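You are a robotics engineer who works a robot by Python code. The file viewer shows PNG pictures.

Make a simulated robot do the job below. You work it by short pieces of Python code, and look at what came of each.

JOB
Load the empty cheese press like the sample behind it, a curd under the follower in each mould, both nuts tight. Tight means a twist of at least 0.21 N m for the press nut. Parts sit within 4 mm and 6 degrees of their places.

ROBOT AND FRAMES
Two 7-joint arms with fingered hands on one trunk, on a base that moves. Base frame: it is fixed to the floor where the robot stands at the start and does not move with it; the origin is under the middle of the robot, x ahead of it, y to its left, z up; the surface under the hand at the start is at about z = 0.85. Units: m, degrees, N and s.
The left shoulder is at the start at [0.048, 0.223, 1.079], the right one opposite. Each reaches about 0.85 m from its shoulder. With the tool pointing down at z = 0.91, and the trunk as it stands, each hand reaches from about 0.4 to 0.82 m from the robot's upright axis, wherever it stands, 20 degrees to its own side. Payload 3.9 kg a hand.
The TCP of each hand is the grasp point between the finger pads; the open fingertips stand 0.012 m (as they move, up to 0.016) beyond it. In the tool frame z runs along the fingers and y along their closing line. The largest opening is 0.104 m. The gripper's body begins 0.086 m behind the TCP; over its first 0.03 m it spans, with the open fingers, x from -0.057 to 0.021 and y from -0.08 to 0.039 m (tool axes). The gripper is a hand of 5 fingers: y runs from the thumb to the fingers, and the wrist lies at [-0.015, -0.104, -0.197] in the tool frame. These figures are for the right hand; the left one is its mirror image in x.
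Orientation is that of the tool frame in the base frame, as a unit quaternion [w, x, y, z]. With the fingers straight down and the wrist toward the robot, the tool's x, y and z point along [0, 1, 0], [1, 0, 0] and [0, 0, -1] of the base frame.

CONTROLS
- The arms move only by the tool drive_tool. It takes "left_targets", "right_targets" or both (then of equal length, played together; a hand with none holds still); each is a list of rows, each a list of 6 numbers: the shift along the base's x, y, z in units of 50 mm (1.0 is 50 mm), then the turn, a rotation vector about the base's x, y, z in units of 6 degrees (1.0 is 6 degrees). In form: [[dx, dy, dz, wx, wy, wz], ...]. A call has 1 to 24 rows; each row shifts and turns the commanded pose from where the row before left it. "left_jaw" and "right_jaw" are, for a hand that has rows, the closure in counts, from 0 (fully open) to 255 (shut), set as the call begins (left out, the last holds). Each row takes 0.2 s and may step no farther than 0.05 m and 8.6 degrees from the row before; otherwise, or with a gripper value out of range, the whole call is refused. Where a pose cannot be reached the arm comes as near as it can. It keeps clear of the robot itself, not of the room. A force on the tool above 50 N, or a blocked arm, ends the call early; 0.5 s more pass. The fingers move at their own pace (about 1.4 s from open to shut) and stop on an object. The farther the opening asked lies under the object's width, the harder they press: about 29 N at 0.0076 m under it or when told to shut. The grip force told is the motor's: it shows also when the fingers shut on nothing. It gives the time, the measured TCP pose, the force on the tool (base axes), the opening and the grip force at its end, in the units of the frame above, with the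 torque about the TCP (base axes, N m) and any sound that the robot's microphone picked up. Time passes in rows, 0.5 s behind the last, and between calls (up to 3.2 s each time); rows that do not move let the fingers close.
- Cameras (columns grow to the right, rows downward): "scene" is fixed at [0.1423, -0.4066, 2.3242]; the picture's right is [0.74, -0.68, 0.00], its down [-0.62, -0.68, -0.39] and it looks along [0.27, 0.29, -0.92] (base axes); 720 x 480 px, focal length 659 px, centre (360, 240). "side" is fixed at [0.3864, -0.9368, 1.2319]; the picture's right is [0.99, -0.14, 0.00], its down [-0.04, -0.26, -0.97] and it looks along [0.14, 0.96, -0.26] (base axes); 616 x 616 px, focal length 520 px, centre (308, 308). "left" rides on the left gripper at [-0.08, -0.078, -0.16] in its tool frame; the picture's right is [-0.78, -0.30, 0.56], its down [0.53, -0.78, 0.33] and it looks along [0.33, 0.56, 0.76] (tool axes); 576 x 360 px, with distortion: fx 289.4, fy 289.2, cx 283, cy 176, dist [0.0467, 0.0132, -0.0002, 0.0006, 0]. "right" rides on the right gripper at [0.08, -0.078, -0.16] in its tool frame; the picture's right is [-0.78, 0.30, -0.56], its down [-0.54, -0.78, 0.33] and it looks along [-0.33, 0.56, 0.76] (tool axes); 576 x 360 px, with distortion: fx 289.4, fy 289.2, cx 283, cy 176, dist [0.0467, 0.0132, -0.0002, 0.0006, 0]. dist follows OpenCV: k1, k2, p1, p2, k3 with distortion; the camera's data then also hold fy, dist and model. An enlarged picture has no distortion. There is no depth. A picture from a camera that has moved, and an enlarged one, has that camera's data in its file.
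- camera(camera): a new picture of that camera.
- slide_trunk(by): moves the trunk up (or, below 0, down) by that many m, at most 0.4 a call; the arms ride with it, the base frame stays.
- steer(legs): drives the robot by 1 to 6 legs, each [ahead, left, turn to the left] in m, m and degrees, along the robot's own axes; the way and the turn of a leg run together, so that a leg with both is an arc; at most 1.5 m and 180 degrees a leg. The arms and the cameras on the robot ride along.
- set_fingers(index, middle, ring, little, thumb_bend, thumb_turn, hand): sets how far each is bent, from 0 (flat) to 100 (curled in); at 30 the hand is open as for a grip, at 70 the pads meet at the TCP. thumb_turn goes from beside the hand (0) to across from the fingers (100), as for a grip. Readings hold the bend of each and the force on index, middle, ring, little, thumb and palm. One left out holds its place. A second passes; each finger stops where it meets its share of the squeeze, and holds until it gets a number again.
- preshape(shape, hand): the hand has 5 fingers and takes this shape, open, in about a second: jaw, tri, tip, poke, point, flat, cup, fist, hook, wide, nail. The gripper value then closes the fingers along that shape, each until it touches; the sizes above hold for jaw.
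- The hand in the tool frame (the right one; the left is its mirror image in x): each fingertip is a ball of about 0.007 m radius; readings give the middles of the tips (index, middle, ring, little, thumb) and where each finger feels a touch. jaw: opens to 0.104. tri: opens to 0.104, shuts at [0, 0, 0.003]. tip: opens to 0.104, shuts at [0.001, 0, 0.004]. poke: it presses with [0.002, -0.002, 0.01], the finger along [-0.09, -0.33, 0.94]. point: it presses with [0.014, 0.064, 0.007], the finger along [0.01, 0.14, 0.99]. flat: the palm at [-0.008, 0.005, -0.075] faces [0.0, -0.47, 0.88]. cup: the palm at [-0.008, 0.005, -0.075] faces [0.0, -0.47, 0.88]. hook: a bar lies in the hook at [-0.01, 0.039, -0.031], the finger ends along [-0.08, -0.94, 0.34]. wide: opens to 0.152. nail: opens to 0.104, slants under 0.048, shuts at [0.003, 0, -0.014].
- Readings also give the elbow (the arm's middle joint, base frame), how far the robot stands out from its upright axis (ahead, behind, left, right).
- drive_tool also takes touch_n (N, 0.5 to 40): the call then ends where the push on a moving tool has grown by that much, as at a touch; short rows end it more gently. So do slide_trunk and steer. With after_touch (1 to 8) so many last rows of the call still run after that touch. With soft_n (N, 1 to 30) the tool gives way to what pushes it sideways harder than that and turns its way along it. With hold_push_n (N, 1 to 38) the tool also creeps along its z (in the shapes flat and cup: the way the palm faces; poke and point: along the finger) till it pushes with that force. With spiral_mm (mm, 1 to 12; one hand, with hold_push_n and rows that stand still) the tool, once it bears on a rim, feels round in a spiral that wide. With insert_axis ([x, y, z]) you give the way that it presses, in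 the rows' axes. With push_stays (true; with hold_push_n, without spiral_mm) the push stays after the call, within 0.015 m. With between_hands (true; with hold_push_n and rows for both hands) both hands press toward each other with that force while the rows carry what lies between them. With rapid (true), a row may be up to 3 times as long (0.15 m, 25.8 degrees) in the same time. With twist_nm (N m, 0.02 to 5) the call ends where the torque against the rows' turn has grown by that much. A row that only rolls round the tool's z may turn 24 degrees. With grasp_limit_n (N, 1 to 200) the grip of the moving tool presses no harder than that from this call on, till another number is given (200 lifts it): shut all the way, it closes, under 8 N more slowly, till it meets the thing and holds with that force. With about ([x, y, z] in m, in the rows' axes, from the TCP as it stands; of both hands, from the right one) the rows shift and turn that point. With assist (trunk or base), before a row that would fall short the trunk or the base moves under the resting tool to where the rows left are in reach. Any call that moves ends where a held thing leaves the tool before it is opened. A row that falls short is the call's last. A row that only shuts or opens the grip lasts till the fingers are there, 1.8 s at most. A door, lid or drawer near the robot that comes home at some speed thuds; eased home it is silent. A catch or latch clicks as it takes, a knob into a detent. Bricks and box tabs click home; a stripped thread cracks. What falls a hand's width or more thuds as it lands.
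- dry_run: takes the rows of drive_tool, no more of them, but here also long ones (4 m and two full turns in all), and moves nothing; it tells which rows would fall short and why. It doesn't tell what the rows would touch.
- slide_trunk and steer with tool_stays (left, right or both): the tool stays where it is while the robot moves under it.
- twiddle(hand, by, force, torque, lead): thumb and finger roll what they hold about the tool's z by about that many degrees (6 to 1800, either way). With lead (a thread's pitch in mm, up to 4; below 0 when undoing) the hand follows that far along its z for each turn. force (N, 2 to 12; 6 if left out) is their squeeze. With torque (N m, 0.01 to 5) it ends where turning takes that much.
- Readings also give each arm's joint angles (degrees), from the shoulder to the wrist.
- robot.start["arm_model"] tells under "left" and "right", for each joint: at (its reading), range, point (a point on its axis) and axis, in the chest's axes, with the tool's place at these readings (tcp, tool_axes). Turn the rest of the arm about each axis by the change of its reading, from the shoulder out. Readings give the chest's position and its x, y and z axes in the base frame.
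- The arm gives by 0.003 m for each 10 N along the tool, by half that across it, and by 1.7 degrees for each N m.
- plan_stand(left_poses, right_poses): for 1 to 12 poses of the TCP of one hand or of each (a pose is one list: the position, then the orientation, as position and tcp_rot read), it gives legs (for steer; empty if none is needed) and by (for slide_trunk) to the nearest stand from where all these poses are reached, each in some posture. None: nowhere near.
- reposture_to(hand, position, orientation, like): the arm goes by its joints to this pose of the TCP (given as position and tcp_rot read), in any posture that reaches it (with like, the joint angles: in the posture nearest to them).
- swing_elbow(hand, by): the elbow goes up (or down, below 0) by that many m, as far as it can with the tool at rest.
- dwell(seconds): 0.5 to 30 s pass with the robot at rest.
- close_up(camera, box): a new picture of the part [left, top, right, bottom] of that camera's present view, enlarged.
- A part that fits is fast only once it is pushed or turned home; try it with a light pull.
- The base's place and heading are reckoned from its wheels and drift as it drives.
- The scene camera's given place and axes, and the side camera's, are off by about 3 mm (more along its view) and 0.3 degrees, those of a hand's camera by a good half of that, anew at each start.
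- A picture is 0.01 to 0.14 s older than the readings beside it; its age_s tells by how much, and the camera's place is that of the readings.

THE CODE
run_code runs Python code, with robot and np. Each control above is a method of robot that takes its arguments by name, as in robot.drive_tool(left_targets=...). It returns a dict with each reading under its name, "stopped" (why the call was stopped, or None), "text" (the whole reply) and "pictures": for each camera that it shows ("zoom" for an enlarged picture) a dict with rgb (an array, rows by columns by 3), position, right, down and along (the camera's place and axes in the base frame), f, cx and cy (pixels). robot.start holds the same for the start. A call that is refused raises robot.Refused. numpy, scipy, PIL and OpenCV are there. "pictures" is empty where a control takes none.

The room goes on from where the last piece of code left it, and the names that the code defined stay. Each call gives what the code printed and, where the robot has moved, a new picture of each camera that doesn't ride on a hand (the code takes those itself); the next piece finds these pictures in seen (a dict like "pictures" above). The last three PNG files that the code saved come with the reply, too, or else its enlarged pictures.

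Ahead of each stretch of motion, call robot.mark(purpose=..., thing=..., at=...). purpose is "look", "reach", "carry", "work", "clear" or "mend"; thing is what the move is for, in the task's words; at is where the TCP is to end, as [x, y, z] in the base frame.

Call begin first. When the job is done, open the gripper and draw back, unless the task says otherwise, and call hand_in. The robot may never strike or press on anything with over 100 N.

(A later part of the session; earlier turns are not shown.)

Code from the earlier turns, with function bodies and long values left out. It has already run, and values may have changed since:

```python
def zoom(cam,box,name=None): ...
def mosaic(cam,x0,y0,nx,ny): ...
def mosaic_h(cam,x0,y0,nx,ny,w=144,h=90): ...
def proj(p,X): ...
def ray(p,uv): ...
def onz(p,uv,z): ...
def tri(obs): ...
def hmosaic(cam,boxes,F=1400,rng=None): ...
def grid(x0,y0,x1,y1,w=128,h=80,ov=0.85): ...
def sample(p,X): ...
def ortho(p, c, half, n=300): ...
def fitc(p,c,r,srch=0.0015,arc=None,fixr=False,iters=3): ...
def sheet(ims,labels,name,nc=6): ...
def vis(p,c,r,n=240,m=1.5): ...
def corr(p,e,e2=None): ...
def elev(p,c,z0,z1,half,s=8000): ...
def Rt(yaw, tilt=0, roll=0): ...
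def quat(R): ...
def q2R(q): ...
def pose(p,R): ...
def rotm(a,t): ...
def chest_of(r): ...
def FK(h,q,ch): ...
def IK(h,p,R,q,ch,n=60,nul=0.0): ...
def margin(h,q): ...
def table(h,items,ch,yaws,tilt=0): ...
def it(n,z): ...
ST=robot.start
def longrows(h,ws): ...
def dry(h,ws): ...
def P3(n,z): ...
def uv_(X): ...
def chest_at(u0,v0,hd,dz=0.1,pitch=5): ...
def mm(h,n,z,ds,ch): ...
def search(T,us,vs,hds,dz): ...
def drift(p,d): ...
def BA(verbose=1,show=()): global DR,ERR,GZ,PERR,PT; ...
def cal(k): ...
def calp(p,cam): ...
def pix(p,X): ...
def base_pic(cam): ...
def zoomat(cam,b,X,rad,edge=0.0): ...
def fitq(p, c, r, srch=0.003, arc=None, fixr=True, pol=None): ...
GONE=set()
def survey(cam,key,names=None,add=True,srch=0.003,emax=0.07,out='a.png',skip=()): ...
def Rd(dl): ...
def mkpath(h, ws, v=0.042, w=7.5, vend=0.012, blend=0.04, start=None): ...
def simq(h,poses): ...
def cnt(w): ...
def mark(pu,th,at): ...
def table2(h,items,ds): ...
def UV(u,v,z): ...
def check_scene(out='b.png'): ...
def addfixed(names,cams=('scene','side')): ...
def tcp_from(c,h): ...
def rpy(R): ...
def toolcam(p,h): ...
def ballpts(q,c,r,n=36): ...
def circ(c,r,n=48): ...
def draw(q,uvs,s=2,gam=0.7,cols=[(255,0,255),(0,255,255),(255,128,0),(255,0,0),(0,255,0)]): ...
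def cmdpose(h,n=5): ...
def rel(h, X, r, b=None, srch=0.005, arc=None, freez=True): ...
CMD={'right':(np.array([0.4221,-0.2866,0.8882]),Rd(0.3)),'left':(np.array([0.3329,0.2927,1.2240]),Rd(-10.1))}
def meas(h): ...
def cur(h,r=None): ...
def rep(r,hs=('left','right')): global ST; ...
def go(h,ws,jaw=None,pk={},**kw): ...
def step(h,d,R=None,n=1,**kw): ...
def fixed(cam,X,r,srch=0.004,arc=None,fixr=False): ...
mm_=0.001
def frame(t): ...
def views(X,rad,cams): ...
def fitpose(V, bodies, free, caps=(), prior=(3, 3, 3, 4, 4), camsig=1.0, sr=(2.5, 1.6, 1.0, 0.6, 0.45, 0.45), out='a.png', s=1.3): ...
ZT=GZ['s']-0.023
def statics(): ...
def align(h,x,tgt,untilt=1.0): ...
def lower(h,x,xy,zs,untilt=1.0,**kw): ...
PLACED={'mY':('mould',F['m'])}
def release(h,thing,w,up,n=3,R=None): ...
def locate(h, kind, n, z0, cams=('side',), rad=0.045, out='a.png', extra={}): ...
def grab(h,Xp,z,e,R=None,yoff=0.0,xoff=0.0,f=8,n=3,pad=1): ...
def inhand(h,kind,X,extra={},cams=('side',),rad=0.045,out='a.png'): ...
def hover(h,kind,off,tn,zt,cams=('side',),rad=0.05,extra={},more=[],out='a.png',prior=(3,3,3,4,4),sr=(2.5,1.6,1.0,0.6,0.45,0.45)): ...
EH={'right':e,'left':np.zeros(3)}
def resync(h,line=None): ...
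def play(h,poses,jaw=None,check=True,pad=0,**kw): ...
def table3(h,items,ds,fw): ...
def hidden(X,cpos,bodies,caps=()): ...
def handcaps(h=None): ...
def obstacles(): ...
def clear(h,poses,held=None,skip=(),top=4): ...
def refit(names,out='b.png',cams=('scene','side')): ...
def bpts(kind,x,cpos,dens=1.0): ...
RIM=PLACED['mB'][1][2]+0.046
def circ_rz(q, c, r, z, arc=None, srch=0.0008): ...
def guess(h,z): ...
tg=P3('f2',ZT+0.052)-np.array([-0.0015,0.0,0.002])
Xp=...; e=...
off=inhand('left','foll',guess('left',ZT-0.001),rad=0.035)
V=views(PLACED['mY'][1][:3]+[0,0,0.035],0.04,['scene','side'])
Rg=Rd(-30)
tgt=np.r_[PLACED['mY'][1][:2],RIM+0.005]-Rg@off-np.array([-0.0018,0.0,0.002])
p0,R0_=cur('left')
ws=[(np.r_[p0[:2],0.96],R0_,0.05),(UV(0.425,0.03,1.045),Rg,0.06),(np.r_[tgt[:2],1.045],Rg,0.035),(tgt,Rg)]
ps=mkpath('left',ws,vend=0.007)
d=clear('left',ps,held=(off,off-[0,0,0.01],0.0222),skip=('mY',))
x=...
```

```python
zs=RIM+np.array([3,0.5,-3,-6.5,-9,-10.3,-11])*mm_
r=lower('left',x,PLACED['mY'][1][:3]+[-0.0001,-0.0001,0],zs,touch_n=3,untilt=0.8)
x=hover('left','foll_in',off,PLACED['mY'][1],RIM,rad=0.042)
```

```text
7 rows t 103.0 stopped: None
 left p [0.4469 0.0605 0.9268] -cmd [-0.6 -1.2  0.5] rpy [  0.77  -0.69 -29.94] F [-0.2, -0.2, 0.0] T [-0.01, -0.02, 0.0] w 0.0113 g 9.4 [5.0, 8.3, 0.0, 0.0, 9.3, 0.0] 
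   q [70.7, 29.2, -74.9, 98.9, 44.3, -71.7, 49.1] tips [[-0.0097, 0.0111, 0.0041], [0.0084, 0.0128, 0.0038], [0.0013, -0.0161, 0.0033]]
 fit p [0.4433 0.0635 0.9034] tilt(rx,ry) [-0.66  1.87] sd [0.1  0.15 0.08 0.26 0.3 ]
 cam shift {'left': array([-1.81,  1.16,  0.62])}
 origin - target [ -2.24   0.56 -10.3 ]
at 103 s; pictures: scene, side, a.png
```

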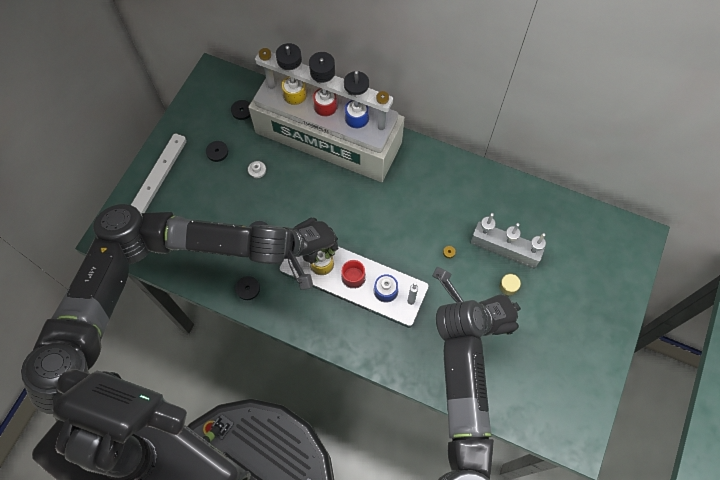

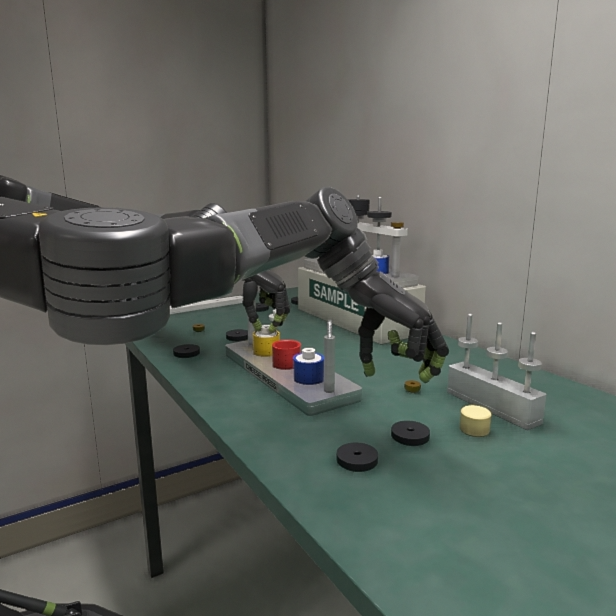

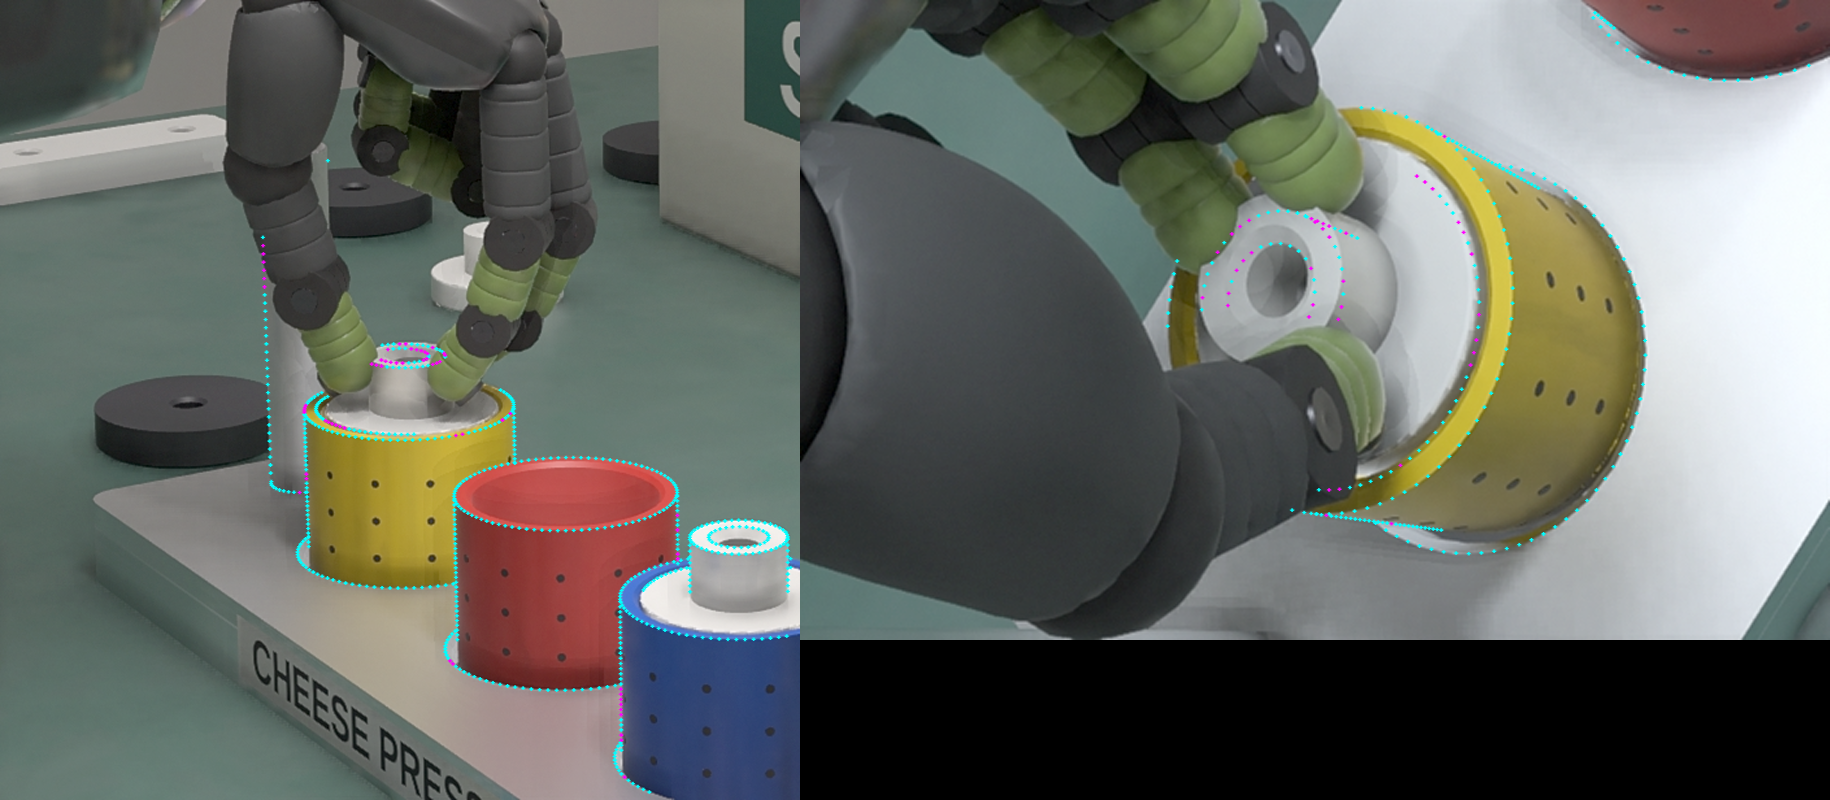

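```python
PLACED['fY']=('foll_in',np.r_[PLACED['mY'][1][:2],RIM-0.010,0,0])
r=release('left','follower',0.040,0.03,R=Rd(-30))
tg=UV(0.505,0.157,0.955);p0,R0_=cur('left')
ws=[(np.r_[p0[:2],1.035],Rd(-30),0.035),(UV(0.47,0.03,1.025),Rd(-30),0.06),(tg,Rd(-30))]
ps=mkpath('left',ws,vend=0.012);d=clear('left',ps)
assert d>0.008
mark('reach','follower',tg);r=play('left',ps)
refit(['mY','fY'],out='b.png')
print(ST['robot x, y, heading'])
fw=0.095*np.array([np.cos(np.radians(13.6)),np.sin(np.radians(13.6)),0])
mark('reach','curd',cur('right')[0]+fw)
r=robot.steer(legs=[[0.095,0,0]])
for h in CMD:CMD[h]=(CMD[h][0]+fw,CMD[h][1])
rep(r);print(ST['robot x, y, heading'],ST['chest position'])
for h in CMD:print(h,cmdpose(h)[0],CMD[h][0])
```

```text
4 rows t 105.3 stopped: None
 left p [0.4471 0.0611 0.9573] -cmd [-0.4 -0.6  1. ] rpy [  0.     0.   -29.93] F [0.8, -0.3, -0.1] T [0.03, 0.0, -0.02] w 0.0385 g 0.1 [0.0, 0.0, 0.1, 0.0, 0.0, 0.1] 
   q [73.1, 29.3, -72.7, 99.4, 48.2, -74.6, 48.0] tips [[-0.0099, 0.0268, 0.0048], [0.009, 0.0271, 0.0046], [0.0001, -0.0282, 0.0029]]
 clearance [('postLs', 23, 'hand', 3), ('fY1', 29, 'hand', 0), ('postL', 35, 'hand', 0), ('mY0', 39, 'hand', 0)] margins ((35, 6), np.float64(0.0002))
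11 rows t 108.5 stopped: None
 left p [0.399  0.3441 0.9564] -cmd [-0.8 -2.   1.4] rpy [  0.     0.   -29.93] F [0.2, -0.8, 0.0] T [0.01, 0.0, 0.02] w 0.0388 g 0.1 [0.1, 0.1, 0.0, 0.0, 0.1, 0.0] 
   q [66.4, 61.2, -62.2, 91.0, 73.6, -58.7, 7.7] tips [[-0.0099, 0.0268, 0.0048], [0.009, 0.0271, 0.0046], [0.0001, -0.0282, 0.0029]]
 fit mY [0.4456 0.0629 0.8677] tilt(rx,ry) [ 0.08 -0.09] sd [0.05 0.07 0.03 0.07 0.06]
 fit fY [0.4459 0.0627 0.9037] tilt(rx,ry) [ 0.47 -0.21] sd [0.04 0.05 0.03 0.11 0.1 ]
 cam shift {}
[-0.0545, -0.1122, 13.6]
t 110.3 stopped: None
 left p [0.4907 0.3673 0.9564] -cmd [-1.5 -1.2  1.4] rpy [  0.     0.   -29.93] F [-0.6, -0.3, 0.2] T [0.0, -0.01, -0.01] w 0.0388 g 0.0 [0.0, 0.1, 0.0, 0.0, 0.0, 0.0] 
   q [66.4, 61.3, -62.2, 91.1, 73.6, -58.7, 7.7] tips [[-0.0099, 0.0268, 0.0048], [0.009, 0.0271, 0.0046], [0.0001, -0.0282, 0.0029]]
 right p [ 0.6917 -0.2772  0.9678] -cmd [-0.9  0.1 -2.2] rpy [ -0.12   0.23 -40.44] F [-0.4, -0.7, -0.6] T [0.03, -0.02, 0.01] w 0.0567 g 0.1 [0.1, 0.0, 0.0, 0.0, 0.0, 0.1] 
   q [79.8, 49.2, -77.3, 86.3, -131.9, 78.8, -111.3] tips [[0.0091, 0.0355, 0.0044], [-0.0081, 0.0367, 0.0039], [0.0002, -0.0372, 0.0038]]
[0.0292, -0.0924, 13.3] [0.0124, -0.0952, 1.1948]
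right [ 0.6921 -0.2771  0.9685] [ 0.6926 -0.2773  0.97  ]
left [0.491  0.3674 0.9565] [0.4922 0.3685 0.955 ]
at 110 s; pictures: scene, side, b.png
```

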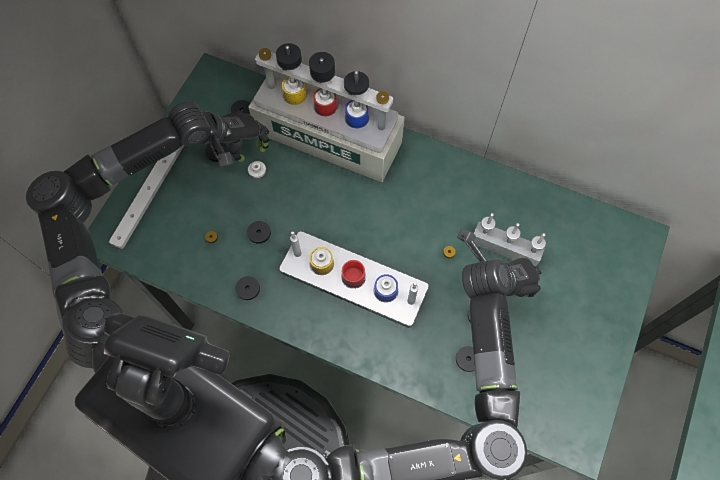

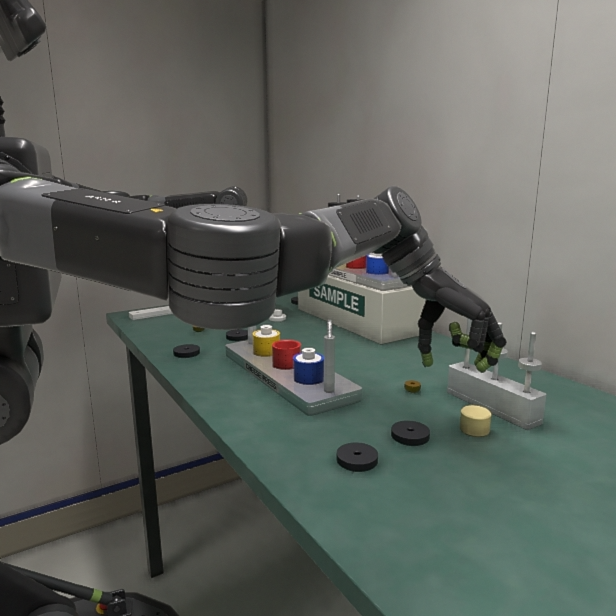

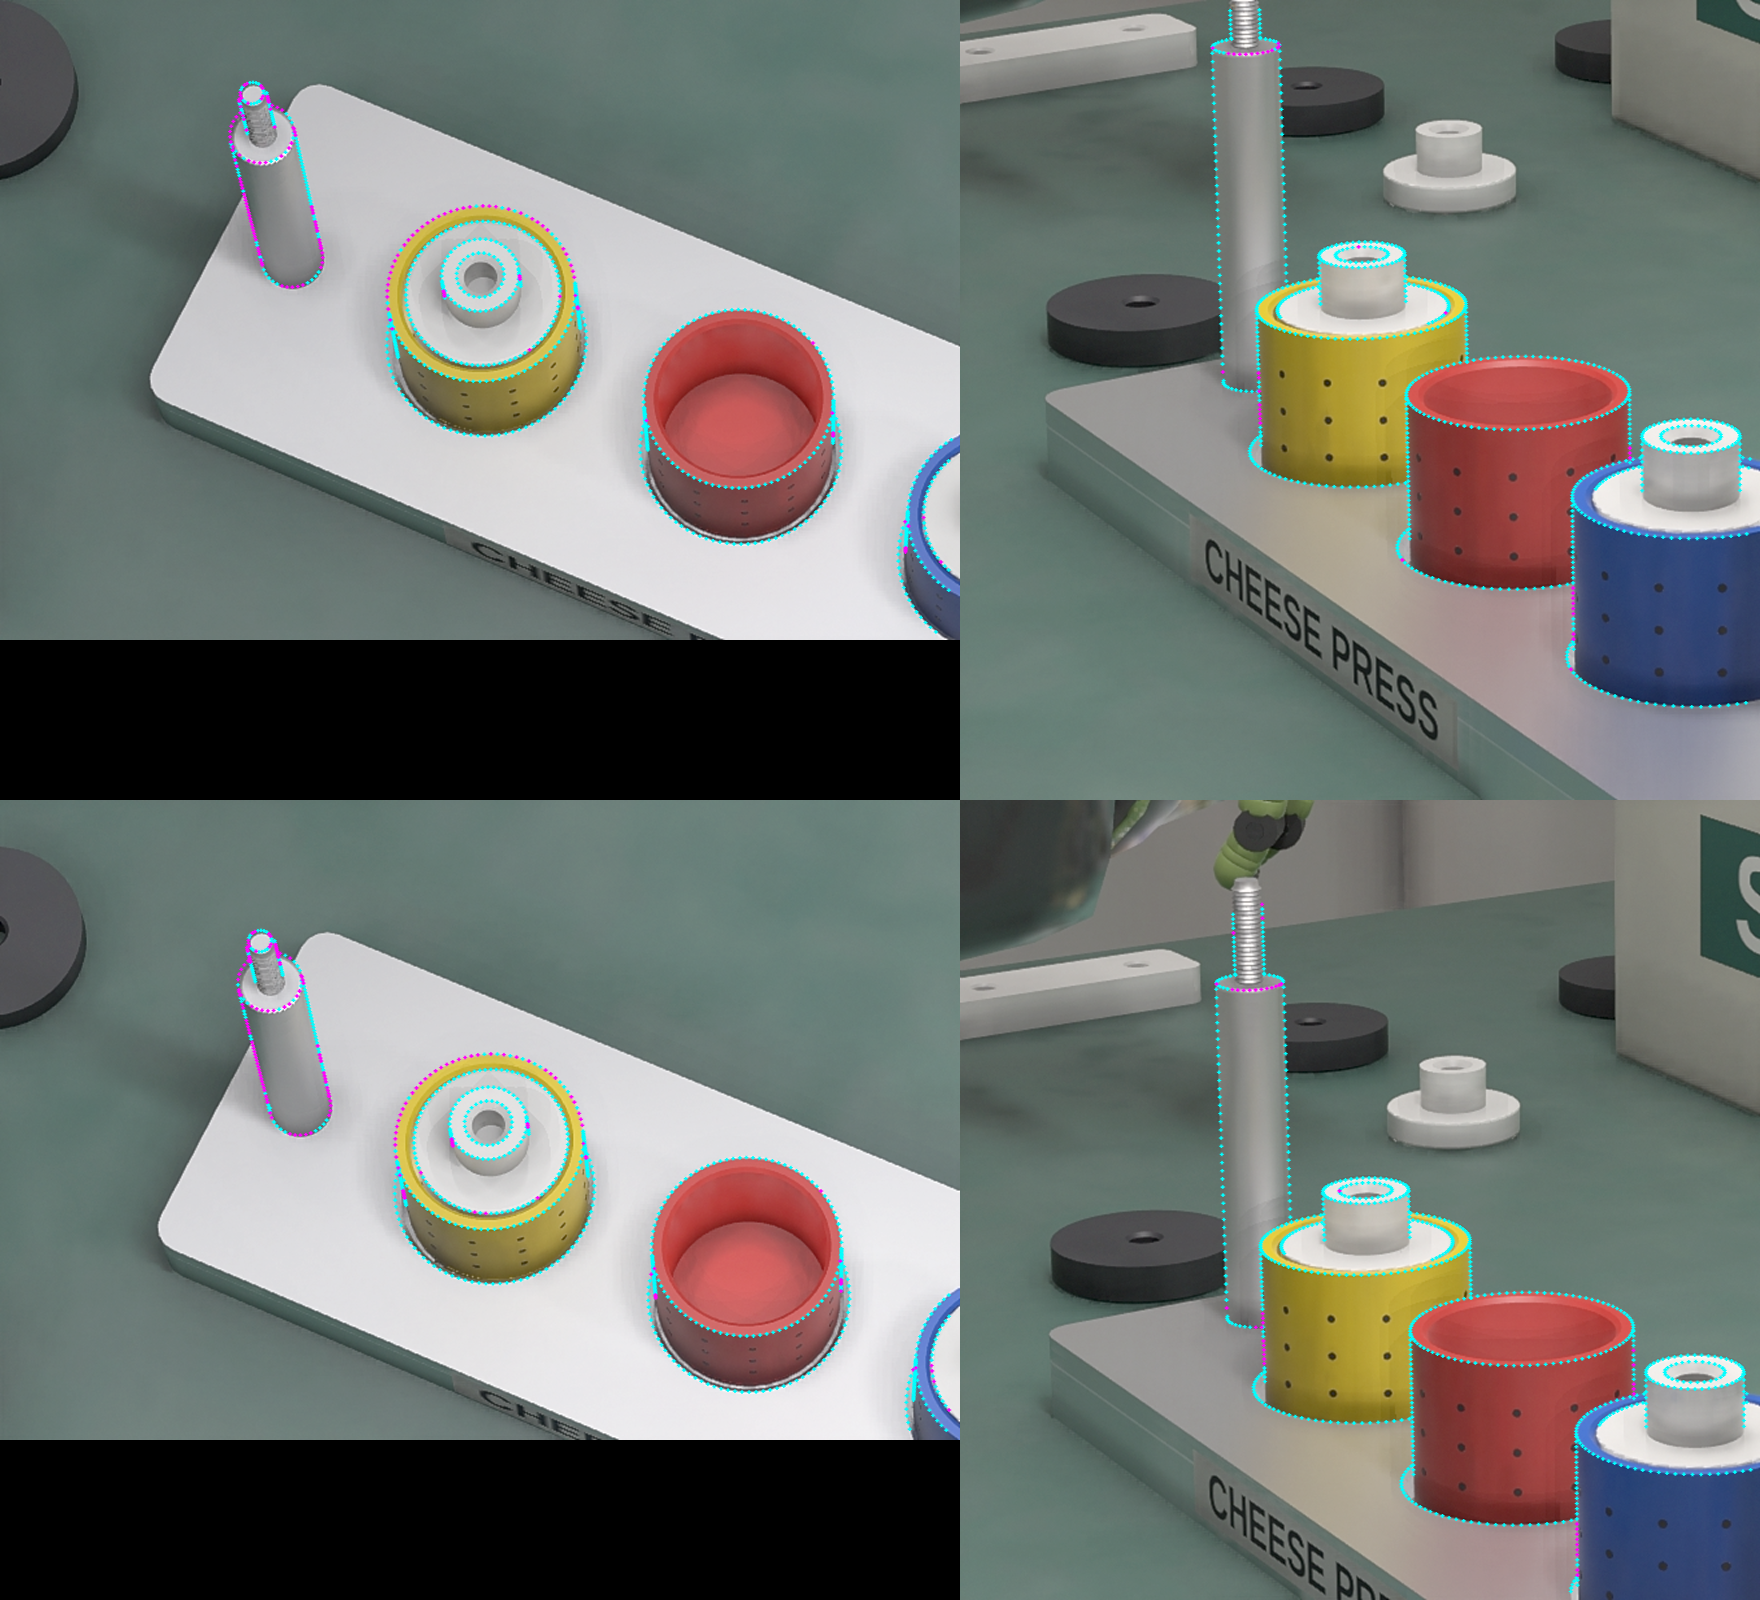

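```python
CMD['right']=(cmdpose('right')[0],CMD['right'][1]);CMD['left']=(cmdpose('left')[0],CMD['left'][1])
GONE|={'sL','sM','sR'}
bl=survey('left','tmpL',add=False,srch=0.012,out='a.png');br=survey('right','tmpR',add=False,srch=0.012,out='b.png')
print(tcp_from(bl,'left')[0]-CMD['left'][0],tcp_from(br,'right')[0]-CMD['right'][0])
```

```text
tmpL {'f3': [-0.4, 0.2]}
tmpR {'cR2': [-1.9, -1.2], 'wR1': [-2.1, -1.2]}
[-0.0018 -0.0013  0.001 ] [-0.0024 -0.0007  0.0002]
at 110 s; pictures: scene, side, a.png, b.png
```

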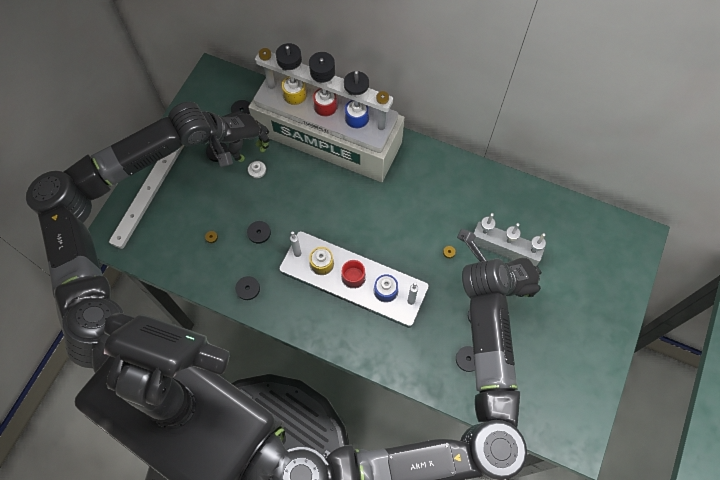

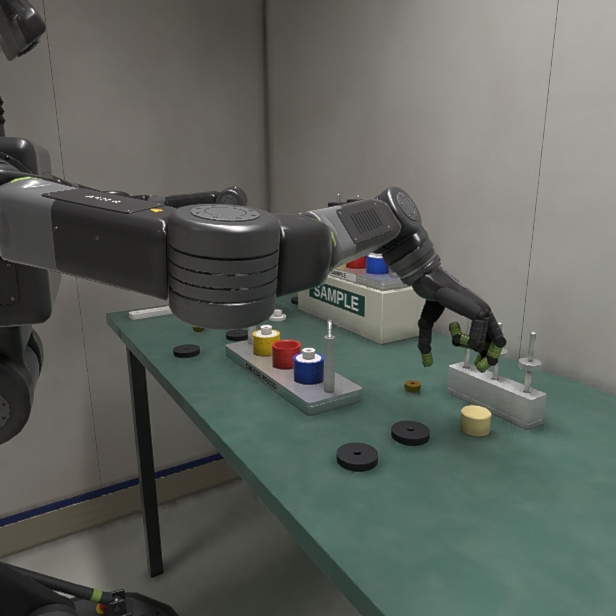

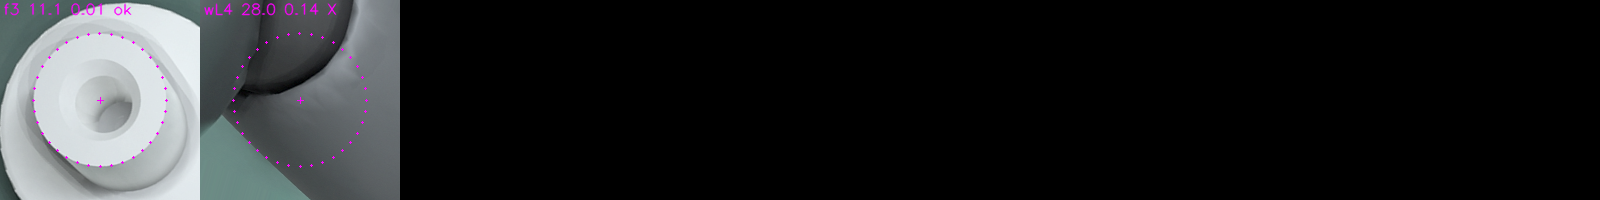

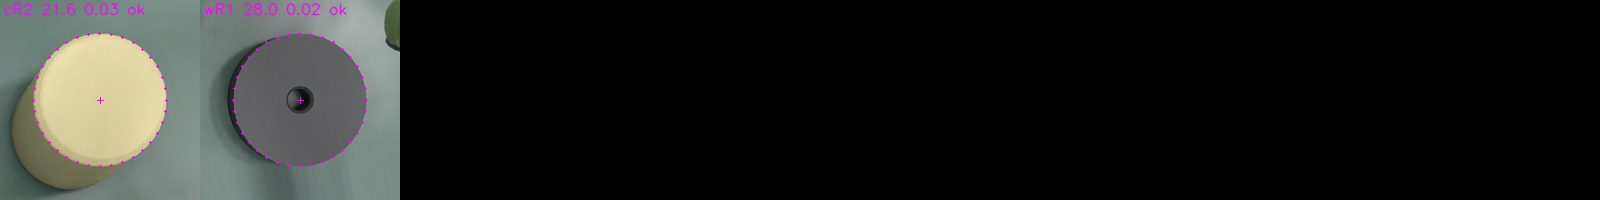

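```python
EH['right']=np.array([-0.0004,0.0005,0.001]);EH['left']=np.array([-0.0014,-0.001,0.0015])
Rg=Rd(-40);tg=P3('cR2',0.912)-EH['right']
ps=mkpath('right',[(tg+[0,0,0.015],Rg,0.015),(tg,Rg)],vend=0.008,v=0.03);d=clear('right',ps+[(tg-[0,0,0.031],Rg)],skip=('cR2',))
assert d>0.006
mark('reach','curd',P3('cR2',0.8815));r=play('right',ps)
Xp,e=locate('right','curd','cR2',ZT,cams=('side',))
```

```text
clearance [('rack', 18, 'hand', 5), ('pl3c', 18, 'hand', 4), ('pl3', 30, 'hand', 4), ('wR1', 33, 'hand', 5)] margins ((28, 5), np.float64(0.0002))
5 rows t 111.8 stopped: None
 right p [ 0.7365 -0.2704  0.9098] -cmd [ 1.1 -0.6 -1.2] rpy [ -0.12   0.23 -40.44] F [-0.7, -0.8, 0.5] T [-0.03, 0.0, 0.03] w 0.0567 g 0.0 [0.0, 0.0, 0.1, 0.0, 0.0, 0.1] 
   q [76.1, 41.6, -79.0, 70.5, -134.2, 69.0, -114.3] tips [[0.0091, 0.0355, 0.0044], [-0.0081, 0.0367, 0.0039], [0.0002, -0.0372, 0.0038]]
 fit p [ 0.7351 -0.2694  0.8518] tilt(rx,ry) [-0.  0.] sd [0.11 0.19 0.1  0.01 0.01]
 cam shift {'right': array([-1.22,  0.11,  1.83])}
 part moved [ 0.04 -0.05 -0.02] true TCP [ 0.7344 -0.2706  0.9116] -cmd [-1.07 -0.79  0.59] rpy [ -0.02   0.35 -40.42]
at 112 s; pictures: scene, side, a.png
```

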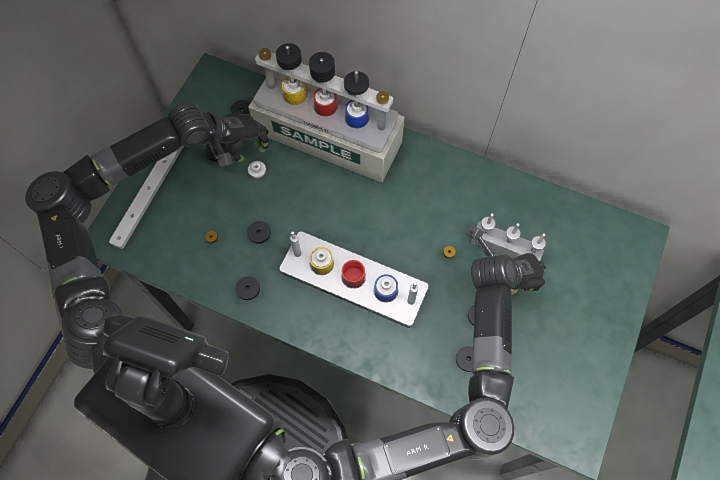

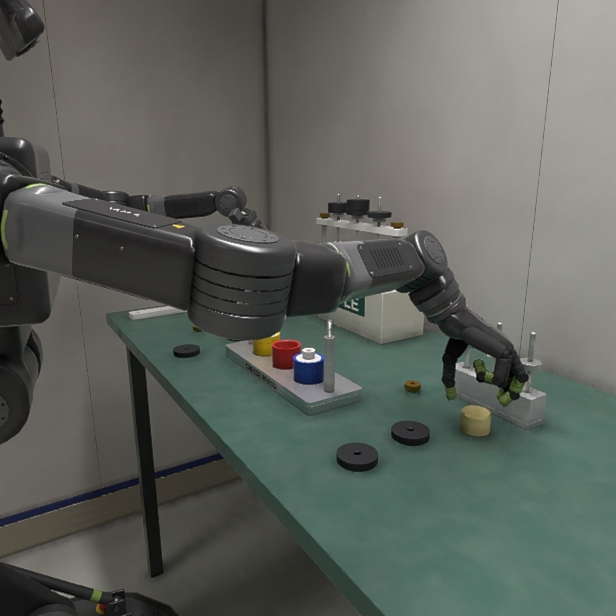

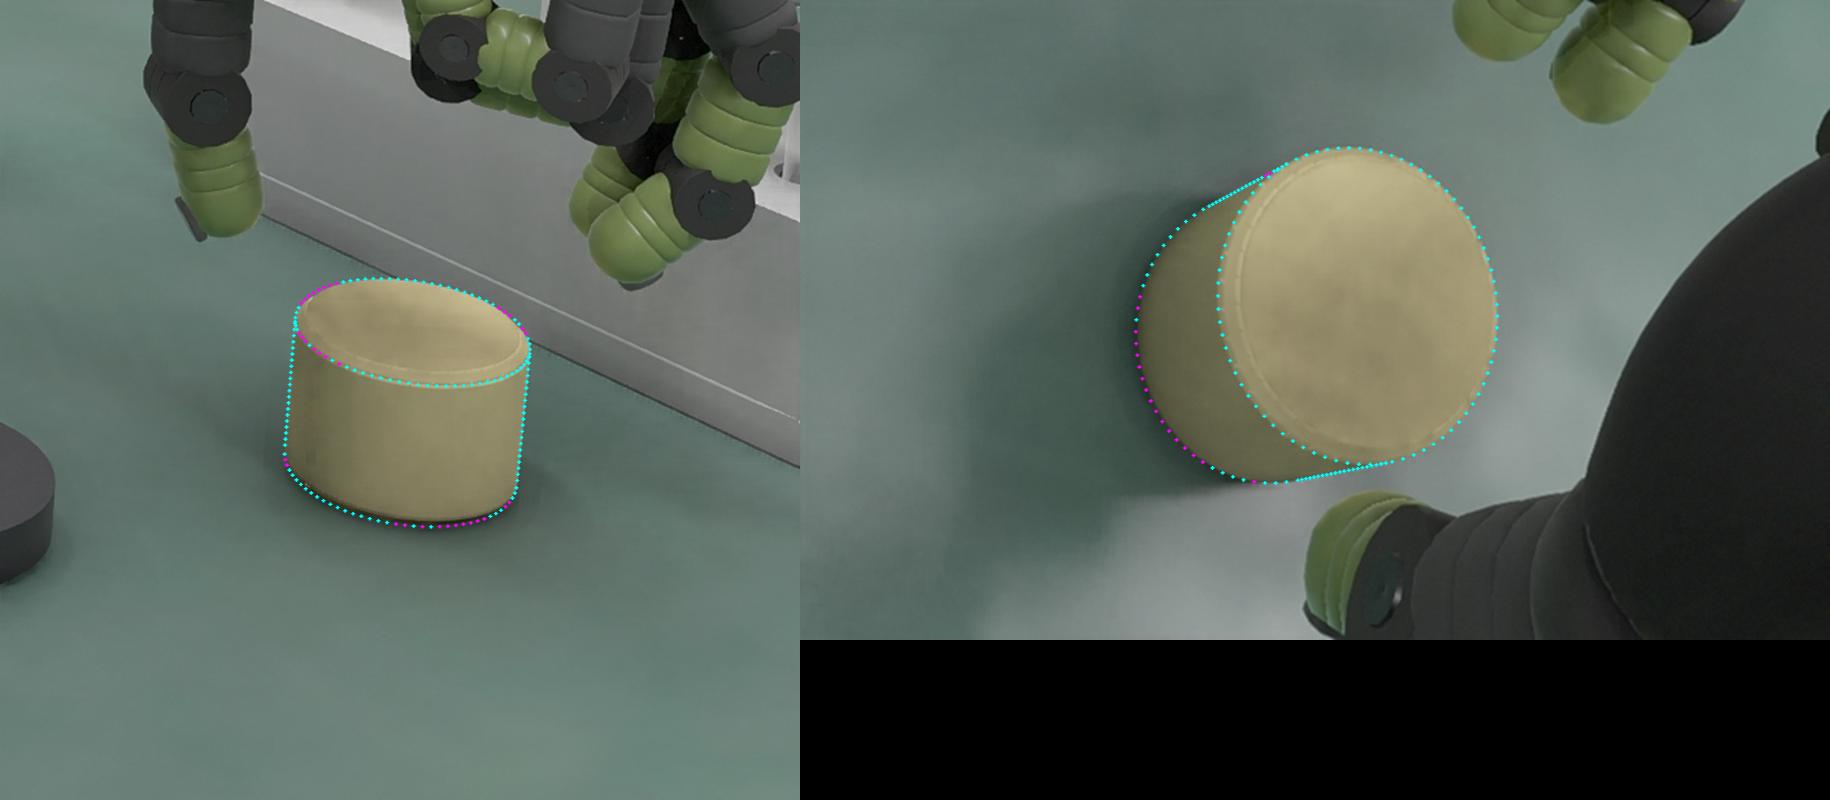

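```python
EH['right']=e
r=grab('right',Xp,0.8818,e,yoff=0.0012,f=6.5)
if ST['right_grasp_force']<4.5:r=step('right',[0,0,0],jaw=255,grasp_limit_n=6.5)
off=inhand('right','curd',guess('right',ZT-0.001),out='b.png')
assert ST['right_grasp_force']>4 and np.abs(off[:2]).max()<0.005
GONE.add('cR2');off[2]=np.clip(off[2],0.029,0.031)
Rg=Rd(0);tgt=np.r_[PLACED['mR'][1][:2],RIM+0.005]-Rg@off-np.array([-0.0005,0.0,0.001])
p0,R0_=cur('right')
ws=[(p0+UV(-0.005,0,0.07),R0_,0.04),(UV(0.49,-0.40,1.055),Rd(-20),0.06),(np.r_[tgt[:2],1.03],Rg,0.05),(tgt,Rg)]
ps=mkpath('right',ws,vend=0.007);d=clear('right',ps,held=(off,off-[0,0,0.032],0.0215),skip=('mR',))
if d>0.008:
    mark('carry','curd',tgt-[0,0,0.02]);r=play('right',ps)
    x=hover('right','curd',off,PLACED['mR'][1],RIM)
```

```text
3 rows t 112.9 stopped: None
 right p [ 0.7372 -0.2705  0.879 ] -cmd [-0.1 -1.6 -2.2] rpy [ -0.12   0.23 -40.44] F [-0.3, 0.2, -0.2] T [0.0, -0.01, 0.01] w 0.0567 g 0.1 [0.0, 0.0, 0.0, 0.0, 0.0, 0.1] 
   q [73.6, 40.3, -79.9, 68.0, -135.6, 65.8, -113.2] tips [[0.0091, 0.0355, 0.0044], [-0.0081, 0.0367, 0.0039], [0.0002, -0.0372, 0.0038]]
1 rows t 114.3 stopped: None
 right p [ 0.7371 -0.2703  0.8793] -cmd [-0.2 -1.4 -1.9] rpy [ -0.12   0.23 -40.44] F [-0.4, 0.1, -0.1] T [-0.01, 0.01, -0.01] w 0.0366 g 6.5 [3.3, 2.3, 0.0, 0.1, 5.5, 0.1] 
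   q [73.6, 40.3, -79.9, 68.0, -135.6, 65.8, -113.2] tips [[0.0089, 0.0233, 0.0036], [-0.0082, 0.0255, 0.0049], [0.0009, -0.0272, 0.0033]]
 fit p [ 0.736  -0.2705  0.8486] tilt(rx,ry) [-0.34 -0.2 ] sd [0.16 0.18 0.31 0.18 0.27]
 cam shift {'right': array([0., 0., 0.])}
 origin in tool [-1.15 -0.21 31.14]
 clearance [('postRs', 23, 'held', 8), ('rack', 26, 'hand', 0), ('pl3c', 27, 'hand', 0), ('mY0', 33, 'held', 15)] margins ((25, 6), np.float64(0.0001))
16 rows t 118.7 stopped: None
 right p [ 0.4779 -0.0092  0.9497] -cmd [-0.8  0.3  1. ] rpy [ 0.16  0.38 -0.45] F [-0.4, 0.0, -0.5] T [-0.01, -0.02, 0.01] w 0.0349 g 6.1 [3.6, 2.7, 0.0, 0.1, 6.2, 0.0] 
   q [78.8, 28.1, -84.8, 114.7, -136.1, 84.7, -103.3] tips [[0.0089, 0.0233, 0.0036], [-0.0082, 0.0255, 0.0049], [0.0009, -0.0275, 0.0033]]
 fit p [ 0.4752 -0.0099  0.9194] tilt(rx,ry) [0.37 0.37] sd [0.07 0.07 0.04 0.12 0.16]
 cam shift {'right': array([-0.06,  1.  , -0.43])}
 origin - target [-3.31  0.81  5.65]
at 119 s; pictures: scene, side, b.png, a.png
```

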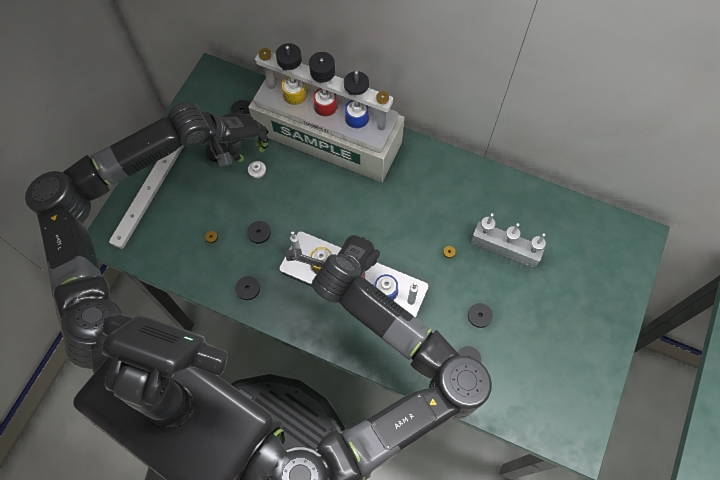

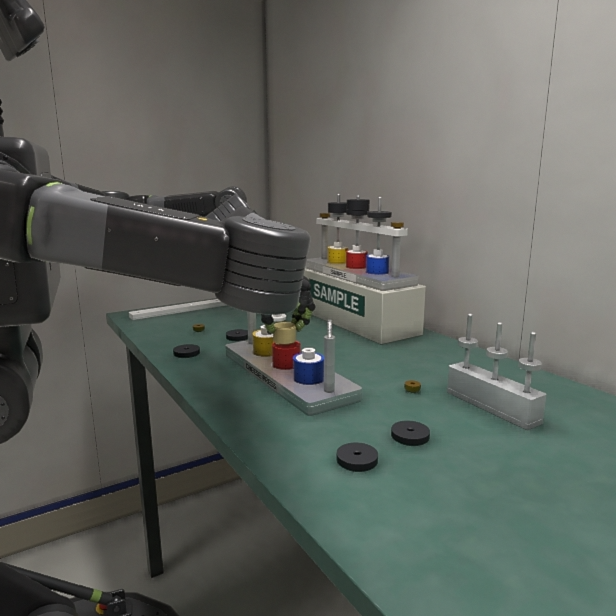

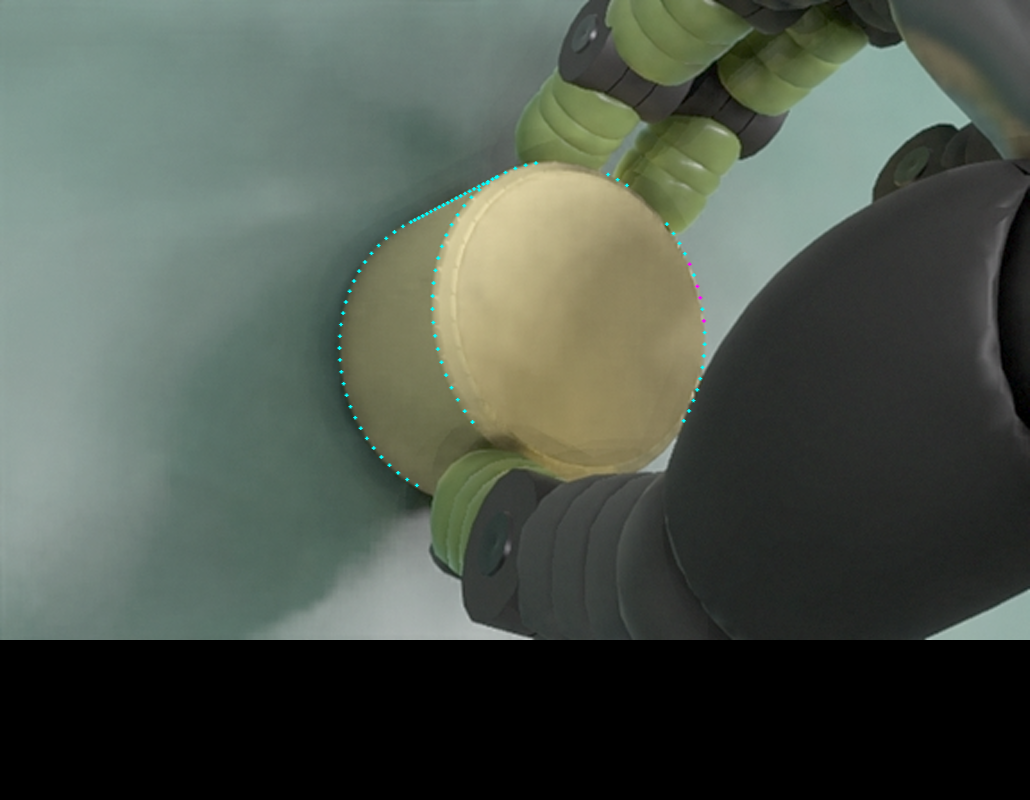

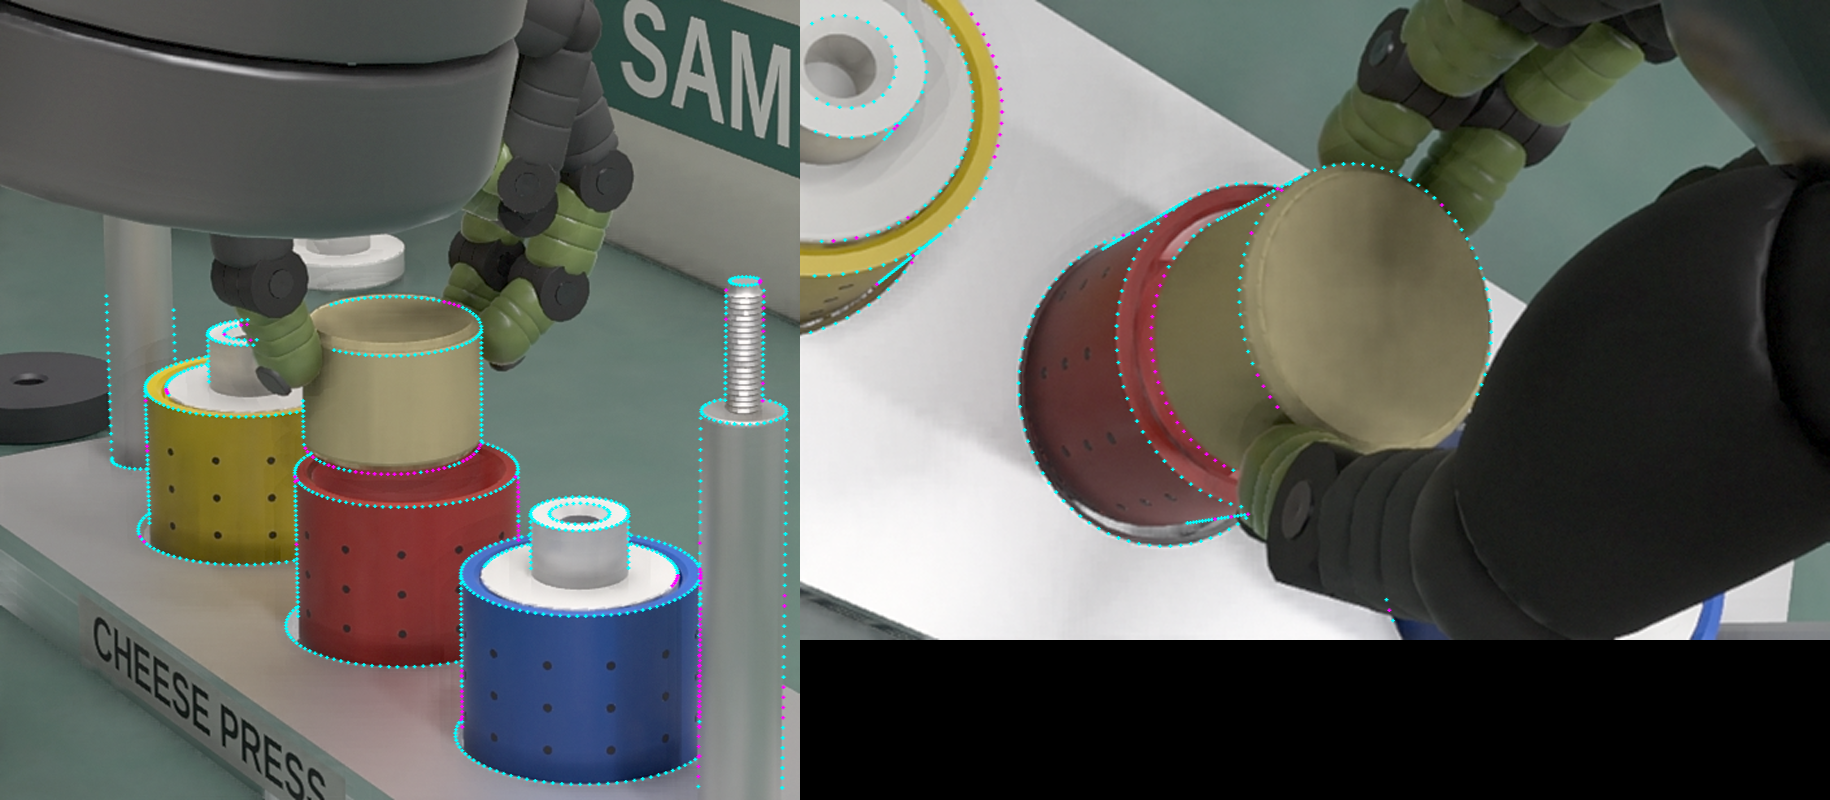

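```python
zs=RIM+np.array([4.5,2,-2,-7,-12,-16,-17.5])*mm_
r=lower('right',x,PLACED['mR'][1][:3]-[0.0004,0,0],zs,touch_n=3,untilt=0.5)
x=hover('right','curd',off,PLACED['mR'][1],RIM)
```

```text
7 rows t 120.4 stopped: None
 right p [ 0.4808 -0.0083  0.9262] -cmd [-0.8  2.   0.6] rpy [-0.29  0.22 -0.61] F [-0.1, 0.0, -0.8] T [0.01, 0.03, -0.02] w 0.0352 g 6.4 [3.5, 2.9, 0.0, 0.0, 6.4, 0.0] 
   q [77.0, 27.9, -86.7, 113.3, -138.9, 82.8, -103.1] tips [[0.0089, 0.0233, 0.0036], [-0.0082, 0.0255, 0.0049], [-0.0005, -0.0268, 0.0033]]
 fit p [ 0.4798 -0.0103  0.8973] tilt(rx,ry) [0.66 1.85] sd [0.18 0.18 0.13 0.39 0.35]
 cam shift {'right': array([-0.55,  0.68,  1.36])}
 origin - target [  1.31   0.33 -16.38]
at 120 s; pictures: scene, side, a.png
```

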